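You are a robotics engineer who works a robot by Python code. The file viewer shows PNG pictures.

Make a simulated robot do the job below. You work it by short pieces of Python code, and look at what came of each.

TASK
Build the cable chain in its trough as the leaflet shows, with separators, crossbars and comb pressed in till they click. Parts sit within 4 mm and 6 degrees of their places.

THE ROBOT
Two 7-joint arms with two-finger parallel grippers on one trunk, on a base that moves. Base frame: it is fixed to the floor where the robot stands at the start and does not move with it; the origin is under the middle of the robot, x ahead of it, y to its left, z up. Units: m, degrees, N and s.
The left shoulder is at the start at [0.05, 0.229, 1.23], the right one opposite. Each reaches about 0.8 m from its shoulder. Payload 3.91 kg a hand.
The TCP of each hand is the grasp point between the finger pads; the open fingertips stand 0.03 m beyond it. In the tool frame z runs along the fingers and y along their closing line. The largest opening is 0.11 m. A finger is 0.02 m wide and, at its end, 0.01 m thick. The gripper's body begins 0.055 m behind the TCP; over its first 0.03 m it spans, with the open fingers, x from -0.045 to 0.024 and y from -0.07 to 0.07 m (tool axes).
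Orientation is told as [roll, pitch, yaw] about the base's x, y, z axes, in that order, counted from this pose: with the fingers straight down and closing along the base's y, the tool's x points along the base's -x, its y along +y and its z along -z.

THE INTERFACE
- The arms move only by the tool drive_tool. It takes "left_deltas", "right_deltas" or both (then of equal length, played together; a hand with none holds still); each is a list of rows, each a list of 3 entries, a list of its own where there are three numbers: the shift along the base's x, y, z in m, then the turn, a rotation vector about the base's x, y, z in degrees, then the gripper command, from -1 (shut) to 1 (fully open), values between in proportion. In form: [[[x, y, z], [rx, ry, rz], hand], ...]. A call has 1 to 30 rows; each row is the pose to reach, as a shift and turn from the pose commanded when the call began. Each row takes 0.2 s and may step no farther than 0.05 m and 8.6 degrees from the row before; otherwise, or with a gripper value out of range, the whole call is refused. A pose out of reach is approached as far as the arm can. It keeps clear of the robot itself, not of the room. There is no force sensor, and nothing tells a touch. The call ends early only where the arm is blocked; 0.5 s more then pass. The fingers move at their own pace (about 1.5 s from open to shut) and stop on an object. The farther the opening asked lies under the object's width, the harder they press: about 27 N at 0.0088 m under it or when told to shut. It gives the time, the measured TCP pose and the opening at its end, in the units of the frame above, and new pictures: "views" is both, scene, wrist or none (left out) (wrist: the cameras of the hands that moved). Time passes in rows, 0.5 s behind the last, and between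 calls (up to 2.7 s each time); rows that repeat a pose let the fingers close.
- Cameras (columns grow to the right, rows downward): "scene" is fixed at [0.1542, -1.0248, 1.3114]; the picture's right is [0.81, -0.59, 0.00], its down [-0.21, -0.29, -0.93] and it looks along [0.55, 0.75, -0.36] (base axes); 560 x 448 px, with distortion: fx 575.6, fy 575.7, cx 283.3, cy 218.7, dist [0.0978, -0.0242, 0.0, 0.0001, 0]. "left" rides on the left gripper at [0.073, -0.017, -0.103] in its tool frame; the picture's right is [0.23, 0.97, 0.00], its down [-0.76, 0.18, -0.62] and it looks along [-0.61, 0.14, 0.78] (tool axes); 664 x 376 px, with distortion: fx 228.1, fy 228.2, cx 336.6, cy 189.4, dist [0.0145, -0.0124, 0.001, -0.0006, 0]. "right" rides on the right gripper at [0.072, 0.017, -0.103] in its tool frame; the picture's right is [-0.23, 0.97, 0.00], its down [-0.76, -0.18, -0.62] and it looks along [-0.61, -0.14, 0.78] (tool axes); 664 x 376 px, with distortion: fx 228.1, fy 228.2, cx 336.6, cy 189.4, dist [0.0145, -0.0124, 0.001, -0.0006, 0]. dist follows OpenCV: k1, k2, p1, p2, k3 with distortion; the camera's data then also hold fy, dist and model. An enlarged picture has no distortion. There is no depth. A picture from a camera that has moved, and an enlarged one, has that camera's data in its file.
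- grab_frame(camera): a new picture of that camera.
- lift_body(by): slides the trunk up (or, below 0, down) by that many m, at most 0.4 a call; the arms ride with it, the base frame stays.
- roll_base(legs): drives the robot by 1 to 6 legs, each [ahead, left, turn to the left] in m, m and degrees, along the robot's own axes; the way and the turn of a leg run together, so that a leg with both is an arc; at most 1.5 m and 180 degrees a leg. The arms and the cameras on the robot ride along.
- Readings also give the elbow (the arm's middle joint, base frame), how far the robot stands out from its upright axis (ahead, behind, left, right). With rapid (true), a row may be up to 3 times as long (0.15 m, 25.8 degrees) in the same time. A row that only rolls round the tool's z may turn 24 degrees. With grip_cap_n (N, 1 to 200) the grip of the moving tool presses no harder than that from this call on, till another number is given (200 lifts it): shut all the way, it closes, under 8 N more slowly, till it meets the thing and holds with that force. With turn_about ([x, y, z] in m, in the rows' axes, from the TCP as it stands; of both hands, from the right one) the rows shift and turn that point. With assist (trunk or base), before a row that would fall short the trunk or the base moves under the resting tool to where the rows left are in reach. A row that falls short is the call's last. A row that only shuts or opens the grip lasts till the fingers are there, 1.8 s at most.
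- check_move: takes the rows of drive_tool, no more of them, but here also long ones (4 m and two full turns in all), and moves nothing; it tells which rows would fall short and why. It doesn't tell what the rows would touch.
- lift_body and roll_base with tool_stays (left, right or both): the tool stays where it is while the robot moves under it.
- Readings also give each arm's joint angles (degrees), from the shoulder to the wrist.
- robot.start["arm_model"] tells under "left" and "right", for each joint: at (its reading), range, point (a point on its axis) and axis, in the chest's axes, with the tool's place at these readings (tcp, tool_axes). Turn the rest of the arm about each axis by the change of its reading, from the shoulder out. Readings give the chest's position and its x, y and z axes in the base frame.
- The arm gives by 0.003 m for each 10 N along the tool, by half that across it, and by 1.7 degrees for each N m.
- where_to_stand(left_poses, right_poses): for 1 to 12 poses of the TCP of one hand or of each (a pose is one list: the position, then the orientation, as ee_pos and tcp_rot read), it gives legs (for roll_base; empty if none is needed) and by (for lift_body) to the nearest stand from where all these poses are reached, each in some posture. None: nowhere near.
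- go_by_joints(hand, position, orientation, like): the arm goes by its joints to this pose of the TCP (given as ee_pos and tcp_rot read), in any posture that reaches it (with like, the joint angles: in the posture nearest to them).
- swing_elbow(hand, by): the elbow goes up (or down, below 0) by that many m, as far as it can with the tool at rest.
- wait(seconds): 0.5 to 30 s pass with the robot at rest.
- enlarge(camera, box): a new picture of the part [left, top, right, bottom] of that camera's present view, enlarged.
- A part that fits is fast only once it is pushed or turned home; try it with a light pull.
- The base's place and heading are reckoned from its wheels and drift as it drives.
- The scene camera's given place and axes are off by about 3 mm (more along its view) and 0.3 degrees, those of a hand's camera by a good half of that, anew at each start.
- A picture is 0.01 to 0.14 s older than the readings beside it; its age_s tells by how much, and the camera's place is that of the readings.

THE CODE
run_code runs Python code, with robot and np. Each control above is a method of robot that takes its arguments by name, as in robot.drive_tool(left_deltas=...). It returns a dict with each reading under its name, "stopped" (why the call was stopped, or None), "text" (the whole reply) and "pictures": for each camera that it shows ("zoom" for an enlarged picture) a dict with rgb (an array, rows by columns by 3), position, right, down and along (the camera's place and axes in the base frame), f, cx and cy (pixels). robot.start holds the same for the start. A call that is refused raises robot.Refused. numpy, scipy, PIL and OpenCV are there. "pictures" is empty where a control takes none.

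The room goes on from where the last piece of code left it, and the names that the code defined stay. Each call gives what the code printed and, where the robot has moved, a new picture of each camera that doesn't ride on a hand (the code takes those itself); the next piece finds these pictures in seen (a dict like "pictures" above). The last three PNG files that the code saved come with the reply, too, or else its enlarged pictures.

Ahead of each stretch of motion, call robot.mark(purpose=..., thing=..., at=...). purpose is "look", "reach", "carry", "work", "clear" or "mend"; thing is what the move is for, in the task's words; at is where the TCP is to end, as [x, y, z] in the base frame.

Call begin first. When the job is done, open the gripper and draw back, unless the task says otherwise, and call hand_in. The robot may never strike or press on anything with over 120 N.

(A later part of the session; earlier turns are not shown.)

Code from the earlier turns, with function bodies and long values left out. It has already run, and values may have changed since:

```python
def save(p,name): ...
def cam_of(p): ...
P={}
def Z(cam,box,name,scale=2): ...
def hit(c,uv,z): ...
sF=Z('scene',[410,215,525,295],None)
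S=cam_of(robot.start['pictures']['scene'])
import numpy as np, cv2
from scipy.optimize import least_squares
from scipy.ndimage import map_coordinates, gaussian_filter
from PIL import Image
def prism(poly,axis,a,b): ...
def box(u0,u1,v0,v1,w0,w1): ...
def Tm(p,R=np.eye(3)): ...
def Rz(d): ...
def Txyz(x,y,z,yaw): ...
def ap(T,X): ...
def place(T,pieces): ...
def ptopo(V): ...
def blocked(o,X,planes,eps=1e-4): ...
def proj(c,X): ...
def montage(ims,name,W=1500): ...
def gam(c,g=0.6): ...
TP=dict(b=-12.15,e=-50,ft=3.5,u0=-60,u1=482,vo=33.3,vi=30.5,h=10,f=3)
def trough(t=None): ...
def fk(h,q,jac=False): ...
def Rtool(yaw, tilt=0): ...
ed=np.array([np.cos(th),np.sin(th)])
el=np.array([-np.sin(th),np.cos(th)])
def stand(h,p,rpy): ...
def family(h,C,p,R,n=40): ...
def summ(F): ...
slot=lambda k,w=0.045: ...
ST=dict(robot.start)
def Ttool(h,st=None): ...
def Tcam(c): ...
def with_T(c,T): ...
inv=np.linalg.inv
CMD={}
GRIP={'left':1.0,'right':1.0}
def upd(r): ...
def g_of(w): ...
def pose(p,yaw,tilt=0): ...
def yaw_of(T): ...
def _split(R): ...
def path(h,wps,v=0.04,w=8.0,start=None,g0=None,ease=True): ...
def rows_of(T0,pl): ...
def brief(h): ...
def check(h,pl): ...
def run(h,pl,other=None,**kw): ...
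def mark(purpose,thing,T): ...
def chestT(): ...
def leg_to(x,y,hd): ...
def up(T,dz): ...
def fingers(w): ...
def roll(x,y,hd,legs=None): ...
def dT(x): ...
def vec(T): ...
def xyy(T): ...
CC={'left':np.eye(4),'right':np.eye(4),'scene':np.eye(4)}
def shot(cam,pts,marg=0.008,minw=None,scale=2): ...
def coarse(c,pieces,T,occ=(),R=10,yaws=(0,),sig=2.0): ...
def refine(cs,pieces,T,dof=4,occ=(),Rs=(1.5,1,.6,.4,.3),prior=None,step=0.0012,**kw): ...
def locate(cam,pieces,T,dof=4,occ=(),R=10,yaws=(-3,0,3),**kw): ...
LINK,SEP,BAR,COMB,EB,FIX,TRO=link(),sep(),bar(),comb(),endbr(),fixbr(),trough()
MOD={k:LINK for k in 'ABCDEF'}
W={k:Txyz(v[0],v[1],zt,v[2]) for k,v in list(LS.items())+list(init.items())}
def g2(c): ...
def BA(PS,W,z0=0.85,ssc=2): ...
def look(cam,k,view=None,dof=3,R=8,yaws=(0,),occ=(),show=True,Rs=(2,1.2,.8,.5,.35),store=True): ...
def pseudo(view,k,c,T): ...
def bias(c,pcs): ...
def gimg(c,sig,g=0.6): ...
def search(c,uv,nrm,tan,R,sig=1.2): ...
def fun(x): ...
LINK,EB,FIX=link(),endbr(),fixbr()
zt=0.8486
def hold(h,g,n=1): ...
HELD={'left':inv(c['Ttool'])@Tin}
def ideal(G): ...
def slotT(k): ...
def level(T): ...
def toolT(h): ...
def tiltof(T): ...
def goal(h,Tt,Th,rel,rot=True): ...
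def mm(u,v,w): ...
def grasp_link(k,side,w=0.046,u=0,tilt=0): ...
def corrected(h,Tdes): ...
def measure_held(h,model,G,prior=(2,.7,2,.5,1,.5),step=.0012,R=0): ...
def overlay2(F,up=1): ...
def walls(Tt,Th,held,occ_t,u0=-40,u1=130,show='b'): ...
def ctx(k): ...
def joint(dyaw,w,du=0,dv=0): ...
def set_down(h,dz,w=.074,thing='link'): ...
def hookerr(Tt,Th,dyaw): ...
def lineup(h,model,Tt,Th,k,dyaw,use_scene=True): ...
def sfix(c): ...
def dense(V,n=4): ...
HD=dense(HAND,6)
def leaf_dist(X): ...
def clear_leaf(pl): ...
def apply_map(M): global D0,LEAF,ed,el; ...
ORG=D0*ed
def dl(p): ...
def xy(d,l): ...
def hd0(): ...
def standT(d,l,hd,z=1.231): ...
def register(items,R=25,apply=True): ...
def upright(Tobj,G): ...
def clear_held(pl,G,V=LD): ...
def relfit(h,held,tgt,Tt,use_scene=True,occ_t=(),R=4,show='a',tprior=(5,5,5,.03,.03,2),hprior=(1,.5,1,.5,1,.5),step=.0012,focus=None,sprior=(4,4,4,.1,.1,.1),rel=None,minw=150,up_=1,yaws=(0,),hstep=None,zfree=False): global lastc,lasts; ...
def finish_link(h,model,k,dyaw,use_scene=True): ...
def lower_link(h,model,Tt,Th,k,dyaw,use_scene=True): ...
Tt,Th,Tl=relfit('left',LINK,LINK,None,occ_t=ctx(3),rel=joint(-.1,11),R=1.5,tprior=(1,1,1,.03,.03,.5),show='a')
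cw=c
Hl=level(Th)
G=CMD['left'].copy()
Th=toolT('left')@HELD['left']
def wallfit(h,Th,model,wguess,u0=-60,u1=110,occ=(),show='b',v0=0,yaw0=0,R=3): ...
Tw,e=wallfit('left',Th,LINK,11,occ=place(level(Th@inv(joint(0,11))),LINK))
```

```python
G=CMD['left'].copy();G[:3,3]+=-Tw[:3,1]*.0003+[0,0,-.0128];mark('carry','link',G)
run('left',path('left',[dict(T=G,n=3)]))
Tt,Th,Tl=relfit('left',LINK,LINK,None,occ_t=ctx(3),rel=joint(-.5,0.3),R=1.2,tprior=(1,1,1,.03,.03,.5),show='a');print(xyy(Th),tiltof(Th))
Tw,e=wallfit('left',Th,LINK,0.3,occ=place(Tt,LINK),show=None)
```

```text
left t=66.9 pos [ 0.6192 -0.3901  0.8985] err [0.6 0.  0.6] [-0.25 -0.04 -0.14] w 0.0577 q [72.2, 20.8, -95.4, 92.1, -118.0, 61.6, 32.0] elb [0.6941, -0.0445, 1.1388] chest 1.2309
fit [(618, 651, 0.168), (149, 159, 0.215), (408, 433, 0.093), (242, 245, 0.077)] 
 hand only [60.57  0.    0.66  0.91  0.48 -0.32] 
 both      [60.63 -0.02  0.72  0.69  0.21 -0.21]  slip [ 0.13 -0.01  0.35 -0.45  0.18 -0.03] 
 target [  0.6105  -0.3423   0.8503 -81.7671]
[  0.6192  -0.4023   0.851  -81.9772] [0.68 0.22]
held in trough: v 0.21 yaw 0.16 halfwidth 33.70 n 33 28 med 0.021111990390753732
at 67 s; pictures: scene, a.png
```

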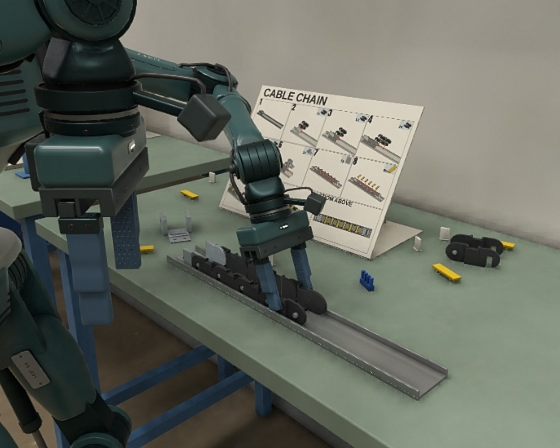

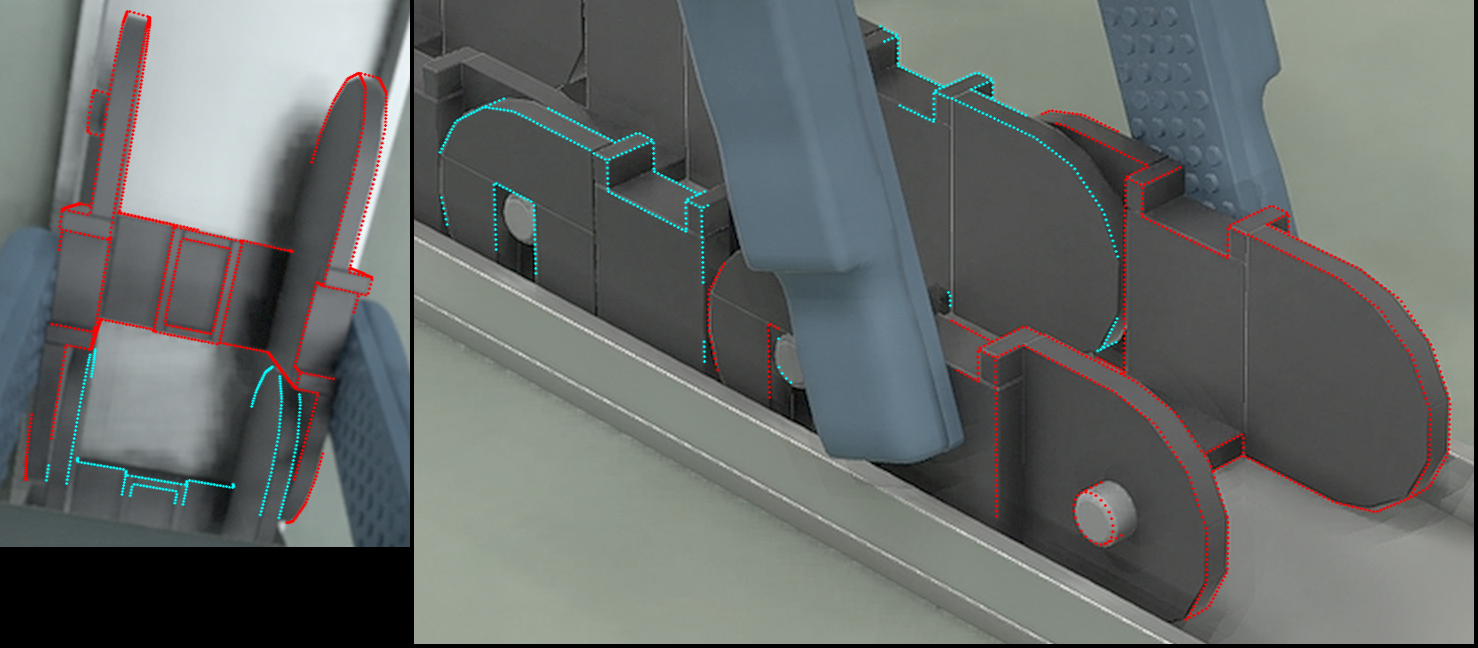

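```python
W['L4']=level(Th);W['L4'][2,3]=W['tr'][2,3];MOD['L4']=LINK
PITCH=0.0596
def slotT(k): return W['tr']@Tm([PITCH*k,0,0])
print(vec(inv(slotT(4))@W['L4']))
G=up(CMD['left'],-.0005);mark('clear','link',up(G,.05))
run('left',[(G,g_of(.074))])
TF=grasp_link('F','pin',.047,-.012,-20);GF=inv(TF)@level(W['F']);T0=CMD['left'];mark('reach','link',TF)
pl=path('left',[dict(T=up(T0,.045),n=2),dict(T=pose([.635,-.31,.985],98,-20)),dict(T=pose([.70,-.02,1.0],103,-20)),dict(T=pose([.79,.19,1.0],128,-20)),dict(T=up(pose(TF[:3,3]+[-.02,0,0],yaw_of(TF)-2,-20),.08)),dict(T=up(TF,.04),g=g_of(.078))])
t_=check('left',pl);print(len(pl),t_,clear_leaf(pl),max(dl(p)[0] for p in ap(TF,HD)))
if t_.startswith('every'):
    r=run('left',pl,views='wrist');save(r['pictures']['left'],'left.png');ims=[];look('left','F',dof=4,R=5);montage(ims,'a')
```

```text
[-1.4514  1.8961  0.      0.      0.      0.1516]
left t=67.7 pos [ 0.6193 -0.3893  0.8972] err [ 0.7  0.8 -0.2] [-0.26  0.06 -0.17] w 0.0737 q [72.0, 20.8, -95.5, 91.9, -118.3, 61.4, 32.0] elb [0.6958, -0.0428, 1.136] chest 1.2308
25 every row is in reach 0.04119072018664914 0.6186134102422998
left t=73.2 pos [0.9631 0.2457 0.9344] err [ 0.5 -0.6 -1.2] [ 0.05  0.19 -0.15] w 0.0782 q [73.9, 88.0, -98.7, 61.8, -75.1, 48.3, -8.9] elb [0.62, 0.2797, 1.2219] chest 1.2321
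F [  0.9711   0.2432   0.8466 -15.5159] moved [-3.1  0.1 -2. ] [ 0.    0.   -0.06] [(842, 922, 0.162)]
at 73 s; pictures: scene, left.png, a.png
```

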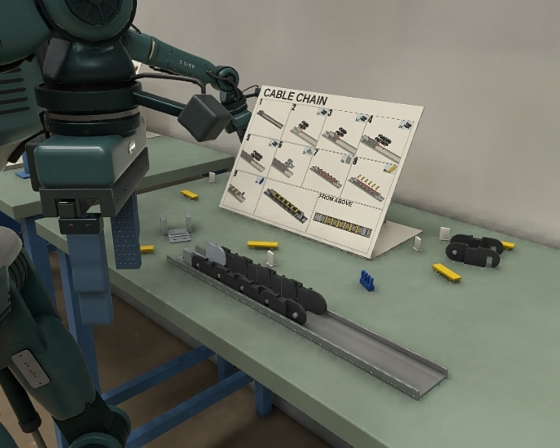

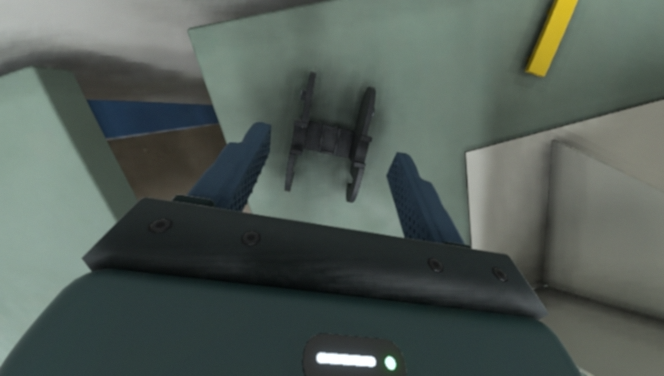

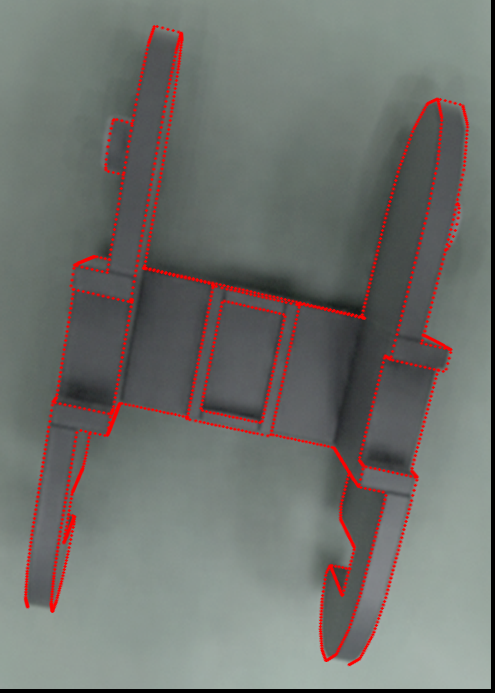

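```python
raw=cam_of(r['pictures']['left']);raw=with_T(raw,Tcam(raw)@CC['left'])
z0=W['F'][2,3]
a=hit(raw,(538,75),z0+.011);b=hit(raw,(567,0),z0+.011);print(a,b,dl(a),dl(b),np.linalg.norm(a-b));e=(b-a)/np.linalg.norm(b-a)
print('back edge',dl(hit(raw,(189,30),z0)),dl(hit(raw,(330,0),z0)),'leaf base corner',dl(hit(raw,(466,152),z0+.004)),dl(hit(raw,(663,102),z0+.004)))
m=a+e*.029;W['b6']=Txyz(m[0],m[1],z0,np.degrees(np.arctan2(e[1],e[0]))-90);MOD['b6']=BAR
ims=[];look('left','b6',R=8,yaws=range(-9,10,3));print(dl(W['b6'][:3,3]));montage(ims,'a')
Z('left',[440,0,664,200],'b')
```

```text
[1.0145 0.0689 0.8576] [1.0667 0.0563 0.8576] [ 0.57   -0.0668] [ 0.6201 -0.0862] 0.05372625092180645
back edge [0.6486 0.1977] [0.65   0.0911] leaf base corner [ 0.5153 -0.0105] [ 0.5262 -0.2088]
b6 [   1.0436    0.0622    0.8466 -106.5647] moved [0.9 0.1 0. ] [ 0.    0.   -3.01] [(299, 300, 0.074)]
[ 0.598  -0.0773]
at 73 s; pictures: a.png, b.png
```

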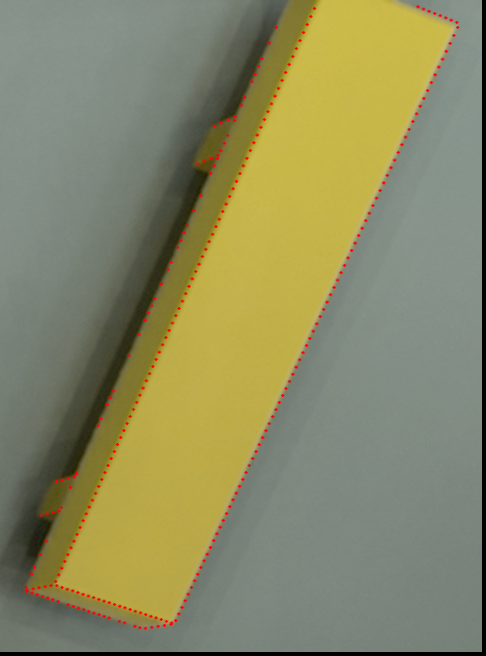

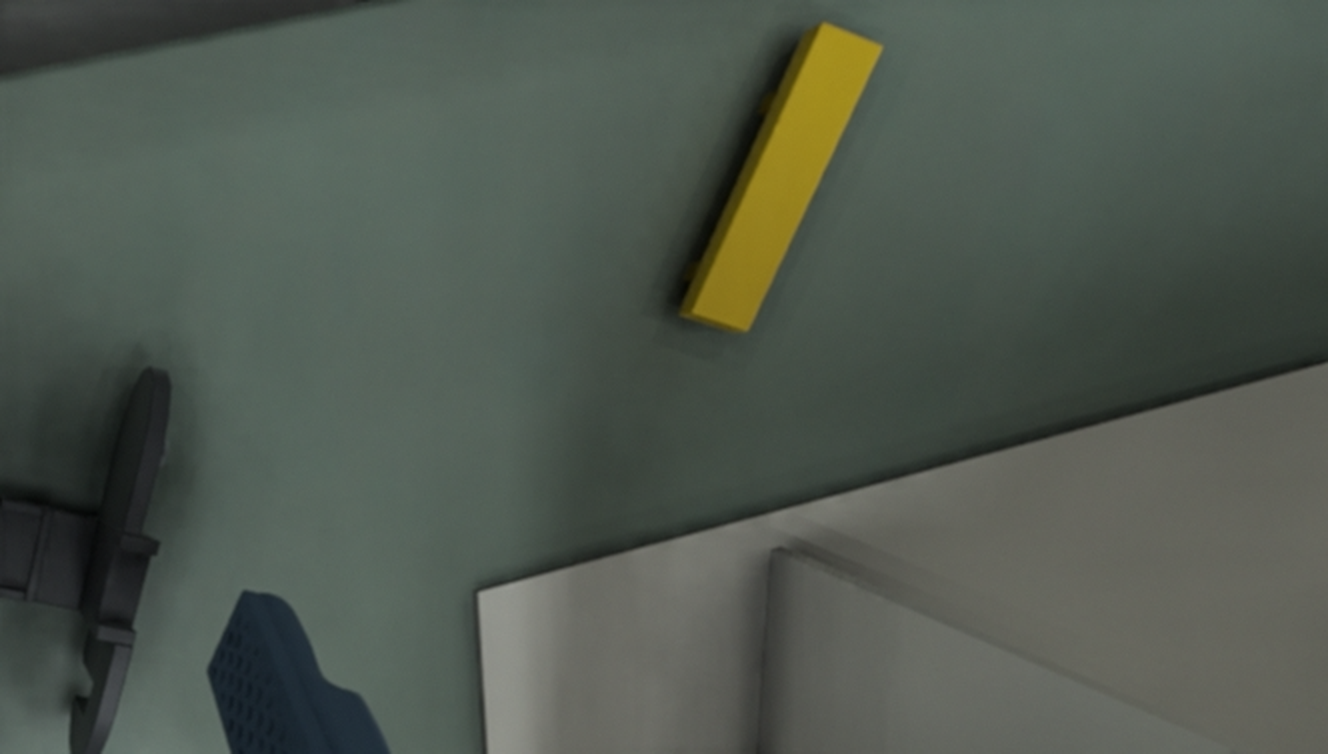

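```python
W['b6'][2,3]=zt
TF=grasp_link('F','pin',.047,-.012,-20);GF=inv(TF)@level(W['F']);Tc=corrected('left',TF);mark('reach','link',TF)
run('left',path('left',[dict(T=Tc,g=g_of(.074),n=3)]));run('left',hold('left',-1.));montage([measure_held('left',LINK,GF,R=2)],'b')
Z('left',[440,0,664,200],'c');P['behind']=P['c']
W['tr']=W['tr']@mm(-1.45,1.7,0)
Tg=upright(slotT(5),HELD['left']);T0=CMD['left'];mark('carry','link',Tg)
pl=path('left',[dict(T=up(pose(T0[:3,3]+[-.004,0,0],yaw_of(T0),-20),.055)),dict(T=pose([.79,.20,.99],132,-20)),dict(T=pose([.70,-.02,.99],104,-20)),dict(T=pose(Tg[:3,3]+[0,.05,.065],98,-20)),dict(T=up(Tg,.041))])
t_=check('left',pl);print(len(pl),t_,clear_leaf(pl),clear_held(pl,HELD['left']))
if t_.startswith('every'):
    run('left',pl)
    Tt,Th,Tl=relfit('left',LINK,LINK,slotT(4),occ_t=ctx(4),R=5);print(hookerr(Tt,Th,0));Tw,e=wallfit('left',Th,LINK,vec(inv(Tt)@Th)[2],occ=place(Tt,LINK),show=None,v0=-vec(inv(Tt)@Th)[1]);print(vec(inv(Tw)@Tt))
```

```text
left t=74.4 pos [0.9608 0.2467 0.8936] err [-0.8 -0.3 -2. ] [0.05 0.19 0.05] w 0.0743 q [68.1, 84.5, -101.1, 57.8, -68.2, 41.9, -12.6] elb [0.6313, 0.2739, 1.2133] chest 1.2321
left t=75.4 pos [0.9608 0.2468 0.894 ] err [-0.8 -0.2 -1.6] [0.17 0.26 0.08] w 0.0574 q [68.2, 84.5, -101.0, 57.9, -68.3, 42.0, -12.5] elb [0.6313, 0.2739, 1.2133] chest 1.2321
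held [ 0.93 -0.22 -0.15  0.14  0.39 -0.09] [(796, 858, 0.114)]
25 every row is in reach 0.038945492387544474 0.020222673222650298
left t=80.9 pos [ 0.6225 -0.4501  0.9386] err [-3.1 -1.9 -0.9] [0.27 0.13 0.31] w 0.0574 q [75.4, 10.9, -91.5, 78.8, -112.0, 64.8, 26.2] elb [0.674, -0.0925, 1.1589] chest 1.2356
fit [(796, 859, 0.14), (253, 278, 0.286), (609, 632, 0.104), (229, 235, 0.094)] 
 hand only [62.58 -5.46 40.33 -0.13 -0.21 -0.43] 
 both      [62.16 -5.25 39.64 -0.18 -0.14 -0.27]  slip [ 0.19 -0.03  0.29 -0.26 -0.41 -0.  ] 
 target [  0.6198  -0.4002   0.8521 -81.5034]
[ 2.1654 -5.1133 39.5713 -0.1783 -0.1375 -0.2698]
held in trough: v -4.86 yaw 0.19 halfwidth 33.74 n 40 41 med 0.04407497245363957
[-62.1736  -0.1041  -0.0248  -0.0074  -0.0223   0.4581]
at 81 s; pictures: scene, b.png, c.png, a.png
```

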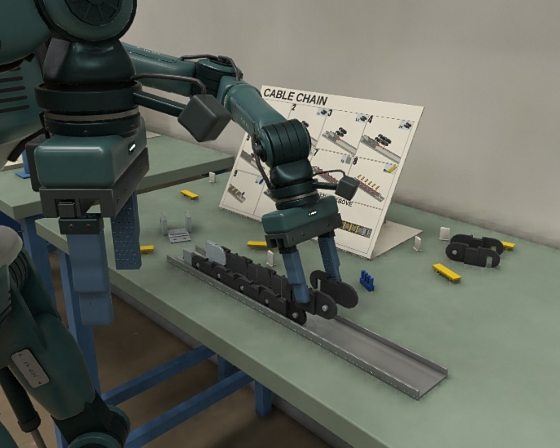

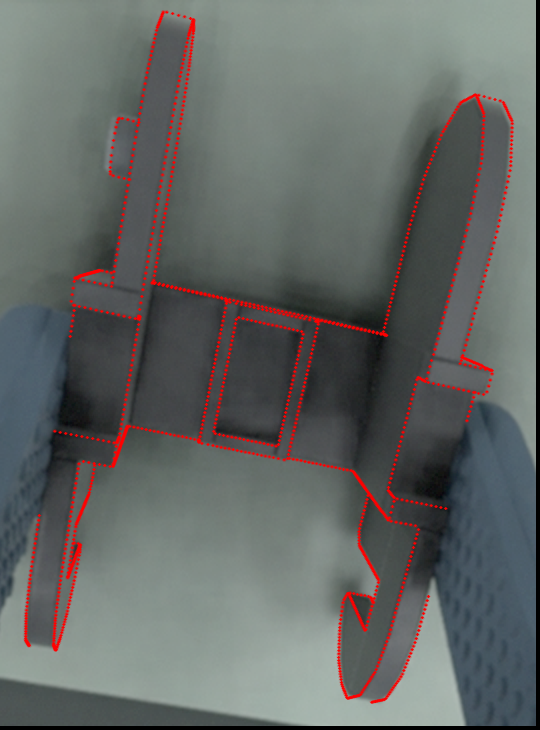

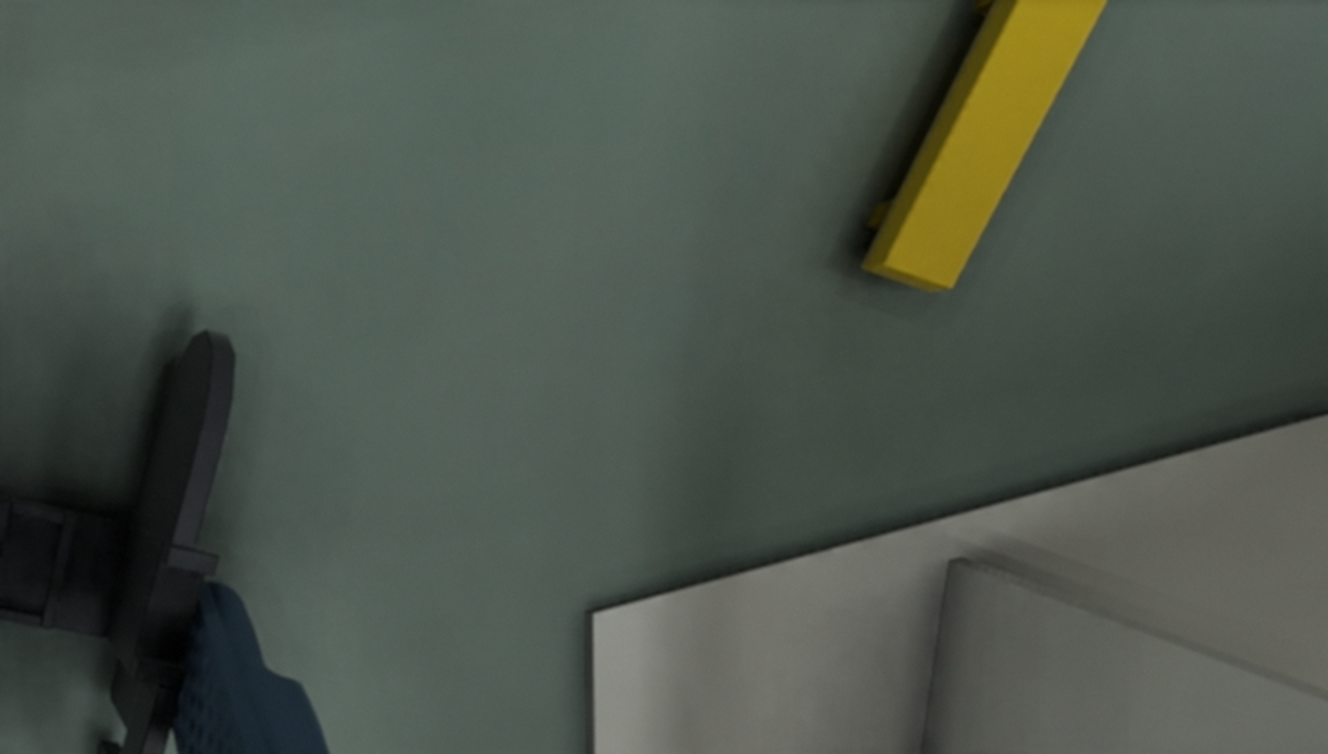

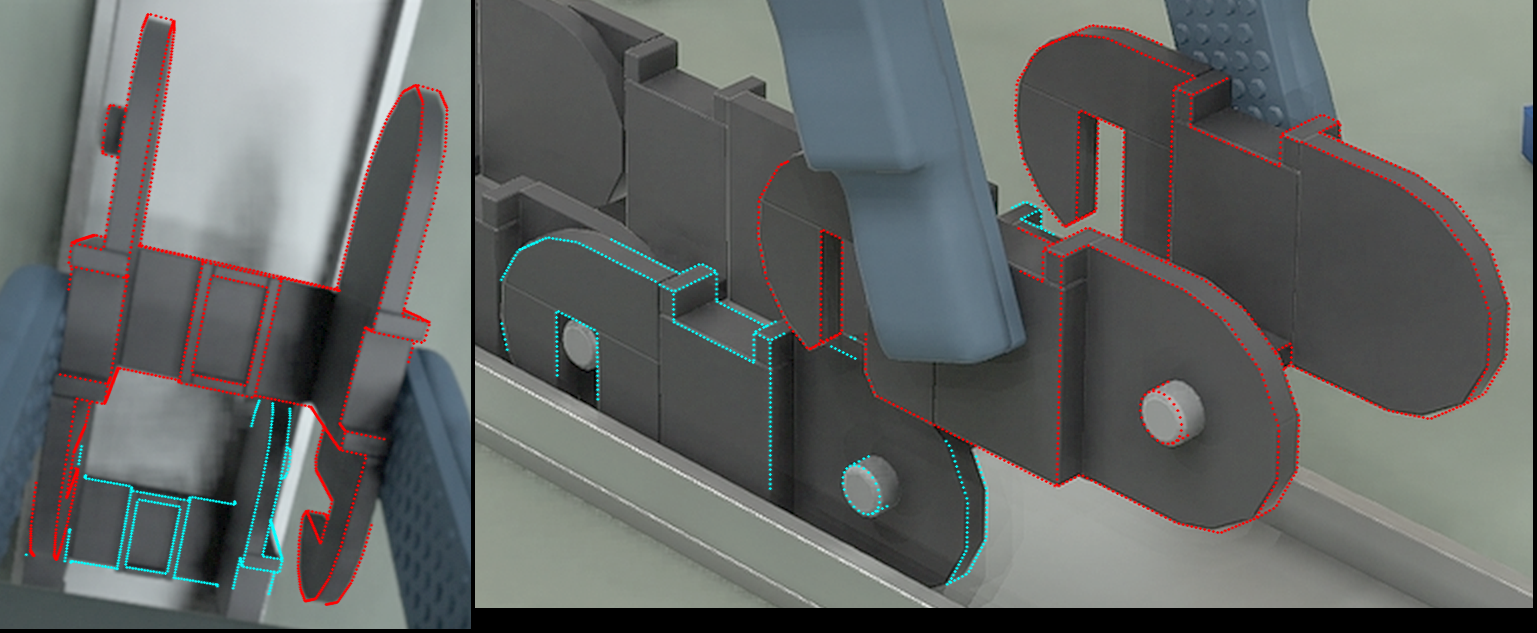

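```python
def finish_link(h,model,k,dyaw,use_scene=True,u0=-60,u1=110):
    Tt,Th,Tl=relfit(h,model,LINK,None,occ_t=ctx(k-1),rel=joint(dyaw,25.8),R=1.2,use_scene=use_scene,show='b')
    e=vec(inv(joint(dyaw,0))@inv(Tt)@Th);print('joint err',e.round(2))
    if e[2]>28 or e[2]<23 or abs(e[4])>1.5 or abs(e[3])>1.2 or abs(e[0])>1.6: print('NOT ENGAGED');return False
    Tw,ew=wallfit(h,Th,model,e[2],u0=u0,u1=u1,occ=place(Tt,LINK),show=None)
    if abs(ew[1])>1.8: print('WALL?');return False
    G1=CMD[h].copy();G1[:3,3]+=-Tt[:3,0]*e[0]/1000*.8-Tw[:3,1]*ew[1]/1000*.9+np.array([0,0,-.005]);G=up(G1,.005-(e[2]+.8)/1000)
    run(h,[(G1,GRIP[h])]+path(h,[dict(T=G,n=3)],start=G1))
    Tt,Th,Tl=relfit(h,model,LINK,None,occ_t=ctx(k-1),rel=joint(dyaw,0),R=1,use_scene=use_scene,tprior=(1,1,1,.03,.03,.5),show='a');W['L%d'%k]=level(Th);print(xyy(Th),tiltof(Th));W['L%d'%k][2,3]=W['tr'][2,3];MOD['L%d'%k]=model;return True
Tt,Th,e=lineup('left',LINK,Tt,Th,5,-.3)
if abs(e[1])<1.0 and abs(e[0])<1.6: lower_link('left',LINK,Tt,Th,5,-.3)
```

```text
left t=81.7 pos [ 0.6299 -0.4453  0.9355] err [-0.5  0.  -1.5] [0.27 0.13 0.24] w 0.0574 q [75.2, 11.9, -91.5, 79.1, -111.9, 64.4, 25.6] elb [0.6745, -0.0913, 1.1572] chest 1.2356
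fit [(806, 859, 0.144), (265, 293, 0.188), (613, 633, 0.124), (240, 255, 0.088)] 
 hand only [58.7   1.5  37.56 -0.12 -0.1  -0.58] 
 both      [58.7   2.42 37.79 -0.24 -0.16 -0.05]  slip [ 0.18  0.    0.25 -0.22 -0.43 -0.  ] 
 target [  0.6184  -0.4015   0.8515 -81.8015]
hook err [-1.31  2.44 37.7  -0.24 -0.16  0.25]
at 82 s; pictures: scene, c.png
```

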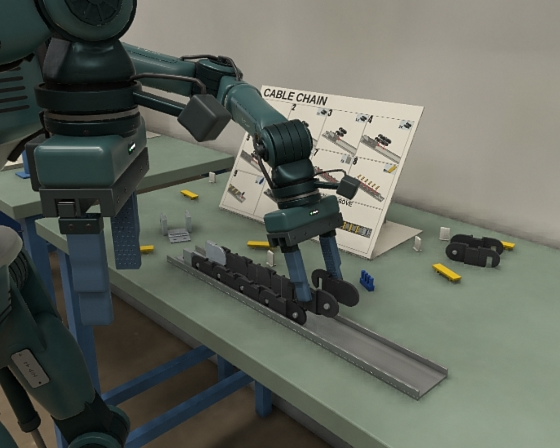

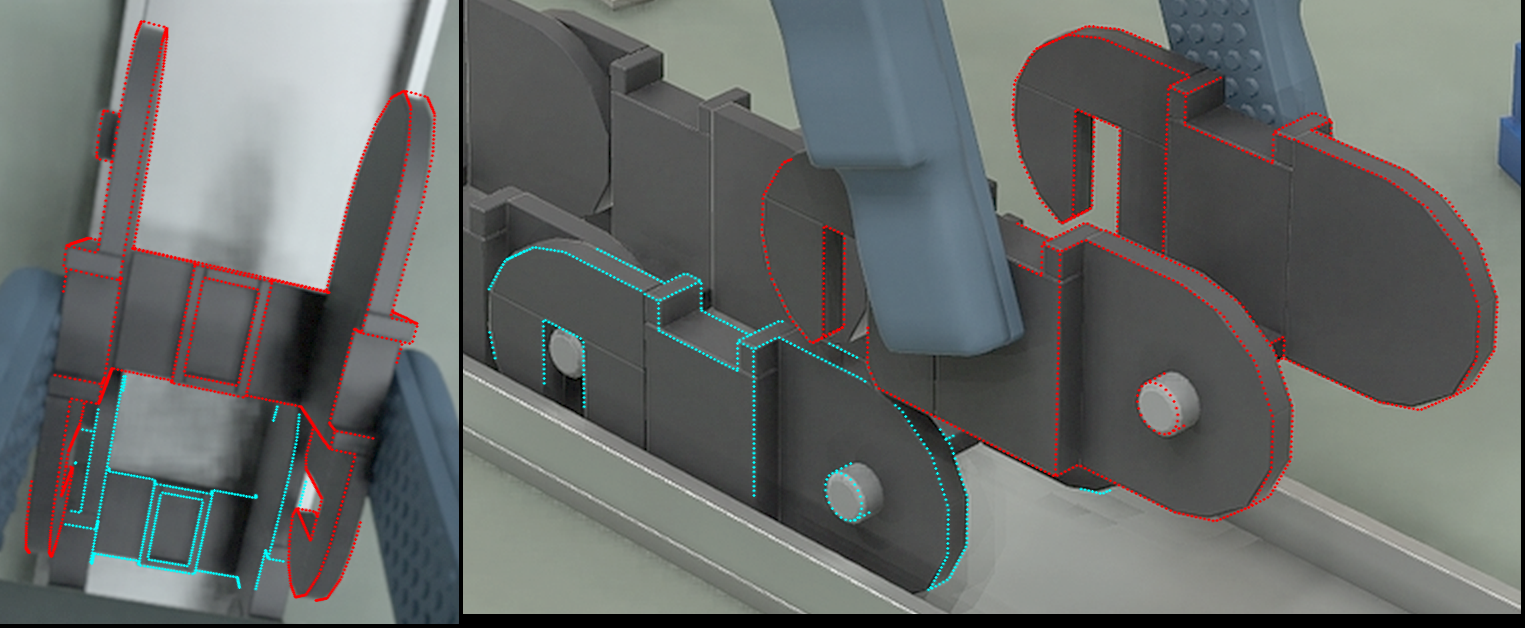

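```python
def track_err(h):
    a=Ttool(h)[:3,3];b=toolT(h)[:3,3];c=ap(chestT(),fk(h,ST[h+'_joint angles'])[0]);return (a+b+c)/3-CMD[h][:3,3],np.array([a,b,c])-CMD[h][:3,3]
print(track_err('left')[1]*1000)
def goal(h,Tt,Th,rel,rot=True,alpha=0.0):
    Tn=Tt@rel;Dl=Tn[:3,:3]@Th[:3,:3].T if rot is True else Rz(xyy(Tn)[3]-xyy(Th)[3]) if rot=='yaw' else np.eye(3)
    Tl=toolT(h);C=CMD[h].copy();arm=Tl[:3,3]-Th[:3,3]
    C[:3,3]+=Tn[:3,3]+Dl@arm-Tl[:3,3];C[:3,:3]=Dl@C[:3,:3]
    if alpha:
        e=track_err(h)[0];n=np.linalg.norm(e[:2]);C[:2,3]+=alpha*e[:2]*(n*n/(n*n+.001**2));print('lag',(e*1000).round(1))
    return C
def lineup(h,model,Tt,Th,k,dyaw,use_scene=True,alpha=.85):
    G=goal(h,Tt,Th,joint(dyaw,37.2),rot='yaw',alpha=alpha);run(h,path(h,[dict(T=G,n=2)]))
    Tt,Th,Tl=relfit(h,model,LINK,None,occ_t=ctx(k-1),rel=joint(dyaw,37.4),R=2.5,use_scene=use_scene,show='c');e=hookerr(Tt,Th,dyaw);print('hook err',e.round(2));return Tt,Th,e
Tt,Th,e=lineup('left',LINK,Tt,Th,5,-.3,alpha=0);print(track_err('left')[1]*1000)
if abs(e[1])<.9 and abs(e[0])<1.6: lower_link('left',LINK,Tt,Th,5,-.3)
```

```text
[[-0.4721  0.0172 -1.5198]
 [-2.7558 -0.8032 -0.8034]
 [-1.4487 -1.1051 -0.6079]]
left t=82.4 pos [ 0.6265 -0.4476  0.9364] err [-1.6 -0.6 -0. ] [ 0.13 -0.27  0.13] w 0.0574 q [75.2, 11.7, -91.7, 79.3, -112.4, 64.2, 25.7] elb [0.6765, -0.0888, 1.1565] chest 1.2356
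fit [(798, 858, 0.15), (258, 298, 0.204), (597, 628, 0.104), (231, 241, 0.103)] 
 hand only [59.94  1.07 37.79  0.36 -0.58 -0.14] 
 both      [59.7   0.63 37.39  0.21 -0.6  -0.55]  slip [ 0.15 -0.05  0.16 -0.19 -0.37 -0.01] 
 target [  0.6178  -0.4033   0.8507 -81.7188]
hook err [-0.3   0.92 37.08  0.21 -0.6  -0.25]
[[-1.5638 -0.6355 -0.0307]
 [-2.9365 -1.8279 -1.4316]
 [-1.031  -0.6674 -0.2917]]
at 82 s; pictures: scene, c.png
```

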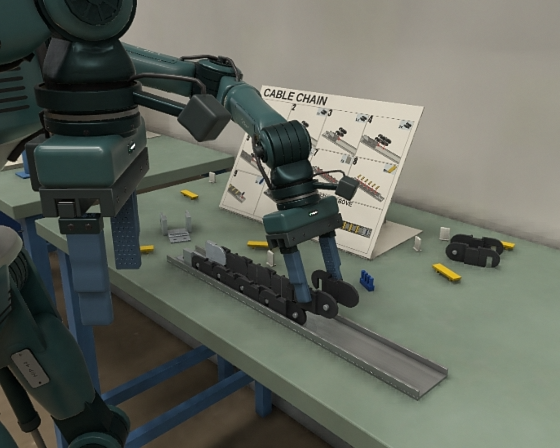

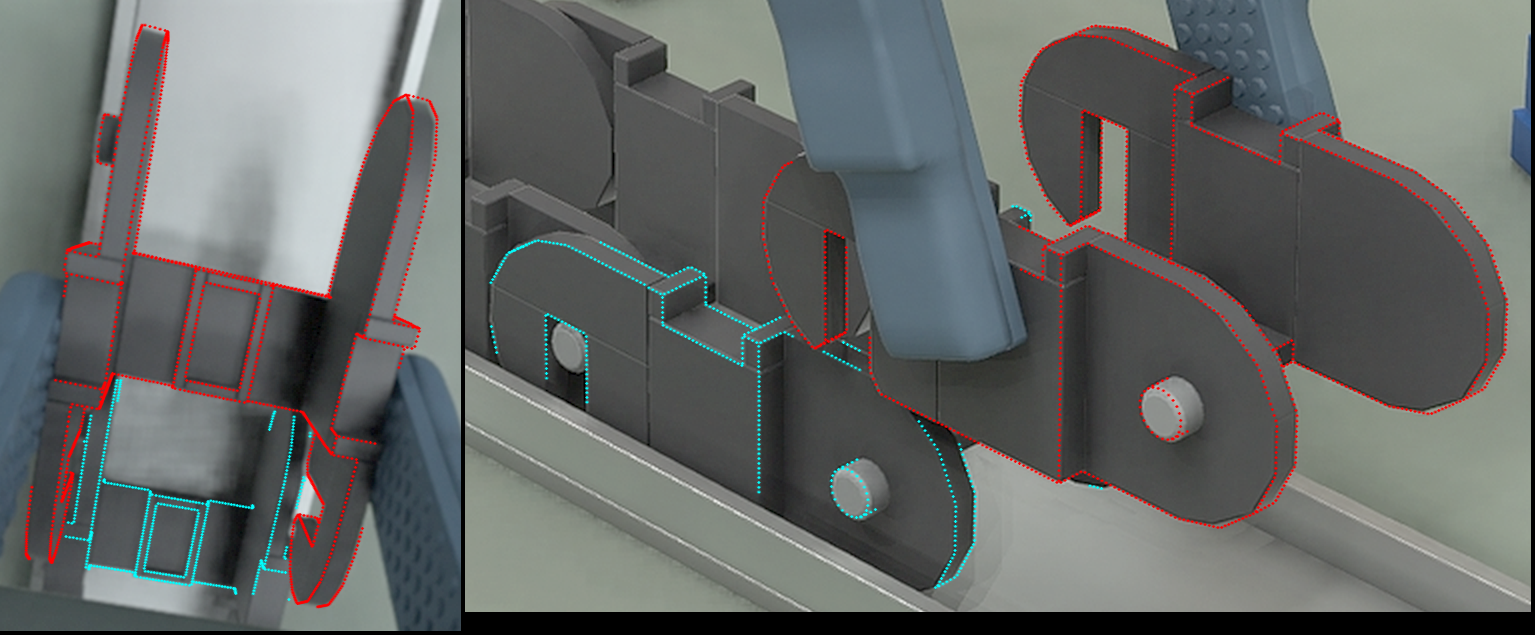

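```python
ok=lower_link('left',LINK,Tt@mm(0,.15,0),Th,5,-.3)
```

```text
left t=83.5 pos [ 0.6278 -0.4475  0.9252] err [ 0.4 -0.1  0.2] [-0.17 -0.31 -0.22] w 0.0574 q [74.1, 11.4, -92.3, 78.4, -113.3, 63.1, 25.5] elb [0.6749, -0.0912, 1.1519] chest 1.2356
fit [(734, 796, 0.162), (188, 219, 0.148), (572, 599, 0.1), (215, 220, 0.083)] 
 hand only [59.72 -0.8  26.34  0.22 -0.76 -0.95] 
 both      [59.42 -0.67 25.65  0.2  -0.62 -0.8 ]  slip [ 0.17 -0.03  0.26 -0.21 -0.35  0.04] 
 target [  0.619   -0.4029   0.8522 -81.5372]
joint err [-0.58 -0.51 25.65  0.2  -0.62 -0.5 ]
held in trough: v -0.46 yaw -0.12 halfwidth 33.70 n 38 23 med 0.03111369095249117
left t=84.6 pos [ 0.6258 -0.4475  0.8987] err [-2.1  0.3  0.1] [-0.08 -0.2  -0.16] w 0.0574 q [71.7, 10.7, -93.3, 76.0, -114.8, 60.6, 24.8] elb [0.6717, -0.0932, 1.1361] chest 1.2357
fit [(643, 685, 0.154), (142, 162, 0.138), (411, 425, 0.09), (247, 253, 0.104)] 
 hand only [60.06  0.25  0.61  0.11 -0.77 -0.45] 
 both      [60.59  0.07  1.77  0.1  -0.56 -0.65]  slip [ 0.21  0.    0.11 -0.2  -0.21 -0.01] 
 target [  0.6188  -0.4013   0.8501 -81.6851]
[  0.6276  -0.4613   0.8519 -82.3348] [ 0.09 -0.56]
at 85 s; pictures: scene, b.png, a.png
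```

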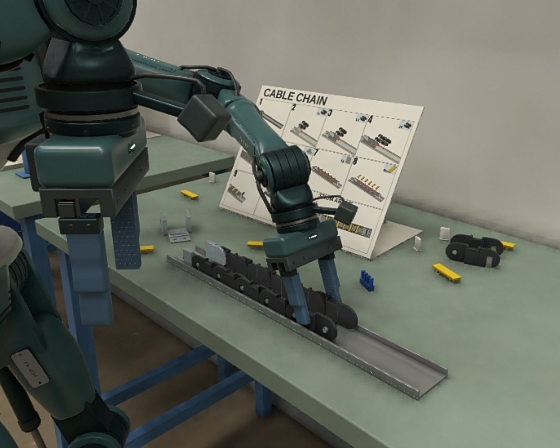

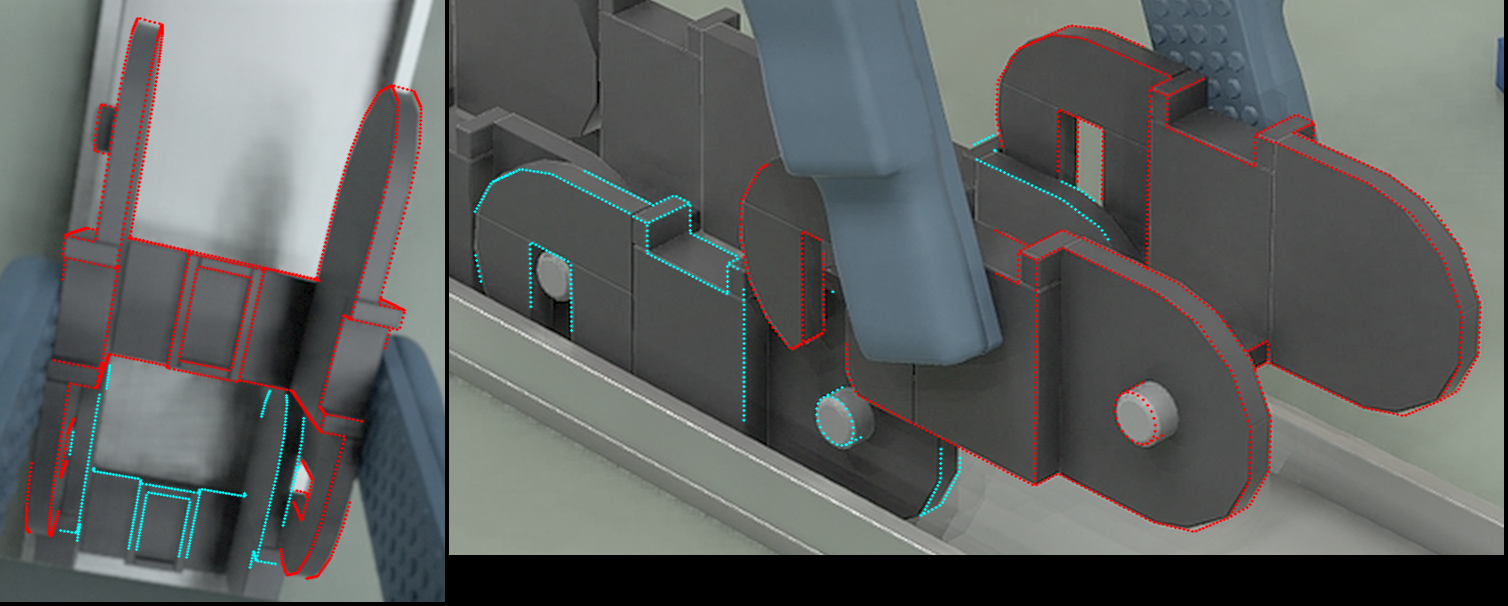

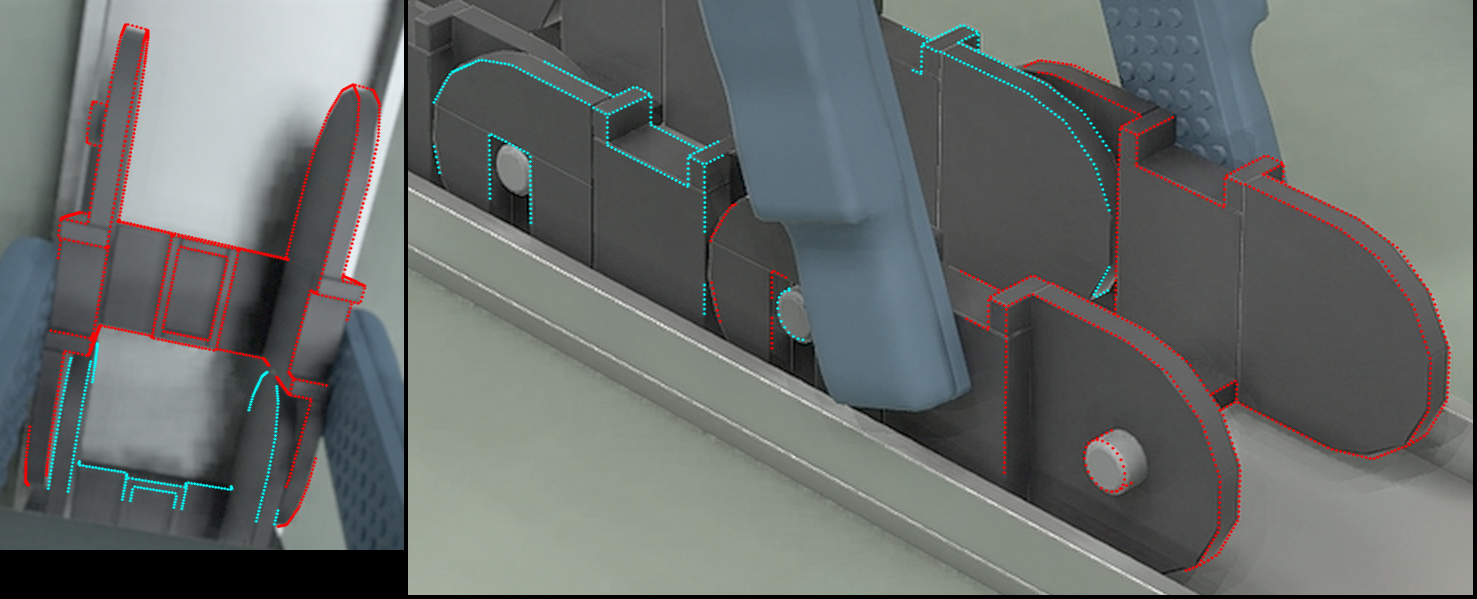

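```python
c=sfix(sF) if False else with_T(sF,Tcam(sF)@CC['scene'])
p1=hit(c,(1022,331),zt+.011);p2=hit(c,(1005,360),zt+.011);p3=hit(c,(887,305),zt+.011);e=(p3-p1)/np.linalg.norm(p3-p1);m=(p1+p2)/2+e*.029
W['b5']=Txyz(m[0],m[1],zt,np.degrees(np.arctan2(e[1],e[0]))-90)
for k in W: print(k,dl(W[k][:3,3]).round(3),round(xyy(W[k])[3]-hd0(),1))
TE=grasp_link('E','hook');GE=inv(TE)@level(W['E']);Teb=grasp_link('eb','hook')
for st in[(-.21,-.25,35),(-.21,-.21,35)]:
    C=standT(*st);print(st)
    for nm,T in[('E',TE),('p6',slotT(6)@inv(GE)),('p6up',up(slotT(6)@inv(GE),.07)),('eb',Teb),('p7',slotT(7)@inv(GE)),('p4',slotT(4)@inv(GE)),('p2',slotT(2)@inv(GE))]: print(' ',nm,summ(family('right',C,T[:3,3],T[:3,:3],14)))
    D=chestT()@inv(C)
    pl=path('right',[dict(T=D@up(TE,.12)),dict(T=D@TE),dict(T=D@up(TE,.08)),dict(T=D@up(slotT(6)@inv(GE),.08),spin=1),dict(T=D@slotT(6)@inv(GE))]);print(len(pl),check('right',pl))
```

```text
E [ 0.503 -0.571] 110.3
C [0.424 0.065] -93.2
s1 [0.053 0.161] 92.9
s3 [ 0.21 -0.33] 80.5
s4 [ 0.461 -0.477] 58.7
s5 [ 0.542 -0.486] 112.0
b1 [ 0.062 -0.114] 57.2
b2 [0.321 0.088] -4.7
b3 [ 0.249 -0.263] 39.1
b4 [ 0.402 -0.576] -20.6
cb [ 0.27  -0.505] -24.1
eb [ 0.173 -0.078] -116.3
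tr [ 0.114 -0.243] -89.8
F [0.55  0.112] -23.2
s2 [0.438 0.149] 99.9
L1 [ 0.113 -0.304] -89.8
L2 [ 0.113 -0.364] -89.8
L3 [ 0.113 -0.424] -89.8
L4 [ 0.115 -0.481] -89.6
b6 [ 0.598 -0.077] -114.2
L5 [ 0.116 -0.541] -90.0
b5 [ 0.583 -0.577] 15.9
(-0.21, -0.25, 35)
  E  j7[69,75] elbz[1.13,1.22] j4 42;
  p6  j7[-61,-61] elbz[1.24,1.24] j4 132; j7[-40,-20] elbz[1.36,1.38] j4 132;
  p6up  j7[-88,-60] elbz[1.36,1.46] j4 138; j7[169,169] elbz[1.46,1.46] j4 138;
  eb  j7[35,50] elbz[1.04,1.22] j4 101;
  p7  j7[-74,-73] elbz[1.27,1.29] j4 122;
  p4 none
  p2 none
50 every row is in reach
(-0.21, -0.21, 35)
  E  j7[64,66] elbz[1.13,1.19] j4 33;
  p6  j7[-69,-60] elbz[1.27,1.35] j4 126; j7[-52,-52] elbz[1.38,1.38] j4 126;
  p6up  j7[-131,-74] elbz[1.39,1.45] j4 131;
  eb  j7[36,52] elbz[1.05,1.32] j4 108;
  p7  j7[-96,-82] elbz[1.28,1.38] j4 115; j7[169,169] elbz[1.38,1.38] j4 115;
  p4 none
  p2 none
50 every row is in reach
at 85 s; pictures: scene
```

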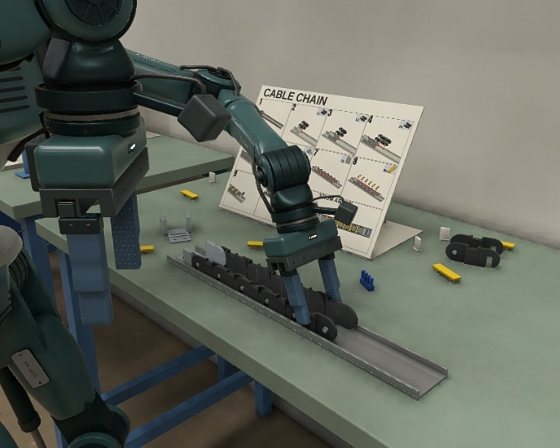

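```python
for k in('C','F'):W.pop(k)
G=up(CMD['left'],-.0015);mark('clear','link',up(G,.12))
run('left',[(G,-1.),(G,-1.),(G,g_of(.074))])
T0=CMD['left'];pl=path('left',[dict(T=up(T0,.045),n=2),dict(T=pose([.57,-.36,1.04],105,0),g=g_of(.05))]);run('left',pl)
CR=standT(-.21,-.225,35);legs=[leg_to(*CR[:2,3],hd0()+35)];print(legs)
mark('reach','link',TE)
r=roll(0,0,0,legs=legs);print(dl(chestT()[:3,3]))
for h in('left','right'): save(robot.grab_frame(camera=h)['pictures'][h],h+'.png')
```

```text
left t=85.6 pos [ 0.628  -0.4478  0.8959] err [ 0.1 -0.  -1.2] [ 0.21 -0.16 -0.16] w 0.0734 q [71.5, 10.4, -93.4, 75.3, -114.7, 60.4, 24.4] elb [0.6696, -0.0907, 1.1334] chest 1.2355
left t=87.5 pos [ 0.5719 -0.3609  1.0385] err [ 1.9 -0.9 -1.5] [-0.1  -0.03 -0.1 ] w 0.0495 q [87.6, 14.1, -88.0, 95.1, -92.4, 91.6, 42.4] elb [0.6867, -0.0871, 1.2205] chest 1.2326
[[0.02377235456671114, -0.09954380485497592, 79.36931148606686]]
time: 91.4
left_ee_pos: [0.5721, 0.0979, 1.0382]
left_tcp_rot: [0.1, 0.0, -174.2]
left_gripper_width: 0.0495
left_joint angles: [87.6, 14.1, -88.0, 95.0, -92.3, 91.6, 42.4]
left_elbow: [0.3216, 0.2618, 1.222]
right_ee_pos: [0.7775, -0.2267, 1.1188]
right_tcp_rot: [-0.1, 0.0, -134.2]
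right_gripper_width: 0.0802
right_joint angles: [91.6, 85.4, -76.3, 119.9, -82.1, 103.1, 34.0]
right_elbow: [0.705, -0.5129, 1.2376]
trunk travel left (down, up): [-0.453, 0.05]
robot x, y, heading: [0.2619, -0.1975, 44.2]
stands out: [0.517, 0.295, 0.337, 0.599]
chest position: [0.2642, -0.1926, 1.2319]
chest axes: [[0.7152, 0.699, -0.0002], [-0.699, 0.7152, 0.0002], [0.0002, 0.0, 1.0]]
[-0.2085 -0.2258]
at 91 s; pictures: scene, left.png, right.png
```

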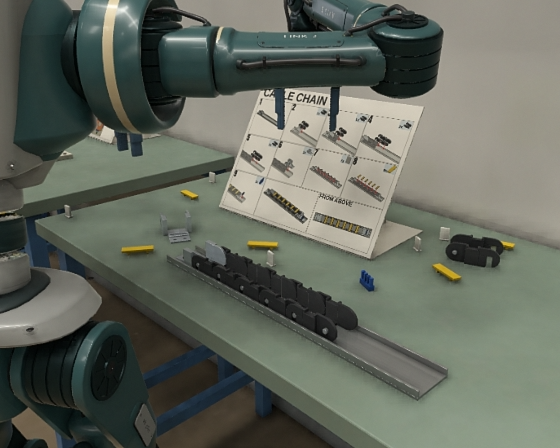

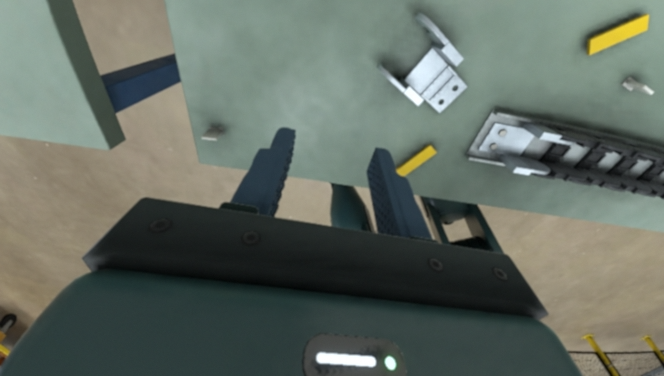

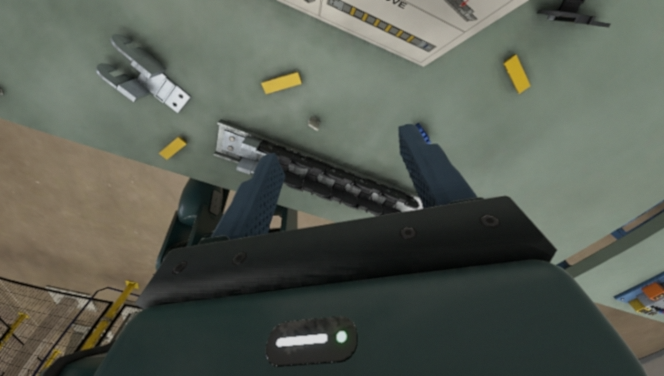

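```python
M=register([('left','eb'),('left','b3'),('left','s1'),('right','eb'),('right','b3'),('right','b1'),('right','b4'),('right','E')],R=30,apply=False)
c=Z('right',[420,0,664,260],'b')
def cover(cs,name):
    res=.0015;ds=np.arange(.7,-.05,-res);ls=np.arange(.25,-1.15,-res);Dd,Ll=np.meshgrid(ds,ls,indexing='ij');X=np.c_[ORG+Dd.reshape(-1,1)*ed+Ll.reshape(-1,1)*el,np.full(Dd.size,zt)];out=[]
    for c in cs:
        uv=proj(c,X).astype('float32');z=(X-c['position'])@c['along'];uv[(z<.02)|(np.linalg.norm(X-c['position'],axis=1)/z>2.3)]=-10
        out.append(cv2.remap(np.asarray(c['img']).astype('uint8'),uv[:,0].reshape(Dd.shape),uv[:,1].reshape(Dd.shape),cv2.INTER_LINEAR))
    Image.fromarray(np.vstack(out)).save(name+'.png')
p=robot.grab_frame(camera='right')['pictures']['right'];c=cam_of(p);c['img']=p['rgb'];cover([c,with_T(S,Tcam(S)@CC['scene'])],'c')
```

```text
left eb [-3.1  5.3  0. ] 0.78 [(767, 817, 0.145)]
left b3 [-2.9  6.1  0. ] 0.67 [(176, 192, 0.047)]
left s1 [-6.2  3.8  0. ] 0.64 [(146, 159, 0.091)]
right eb [0.8 5.9 0. ] 0.84 [(743, 904, 0.256)]
right b3 [-0.2  7.7  0. ] 1.32 [(157, 179, 0.172)]
right b1 [0.6 3.6 0. ] 0.63 [(134, 134, 0.125)]
right b4 [ 2.  10.8  0. ] 0.71 [(170, 173, 0.124)]
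right E [ 0.9 12.   0. ] 0.9 [(448, 482, 0.124)]
shift [-1.3895  6.8861  0.7525] res [-0.   0.5  1.7  0.9  0.1  0.1 -3.3 -0.1 -0.6 -0.5 -2.5  0.7  0.8 -0.9  1.5 -0.8  0.1 -0.3 -0.5  0.4  2.3 -0.5 -0.2  0.6]
at 91 s; pictures: a.png, b.png, c.png
```

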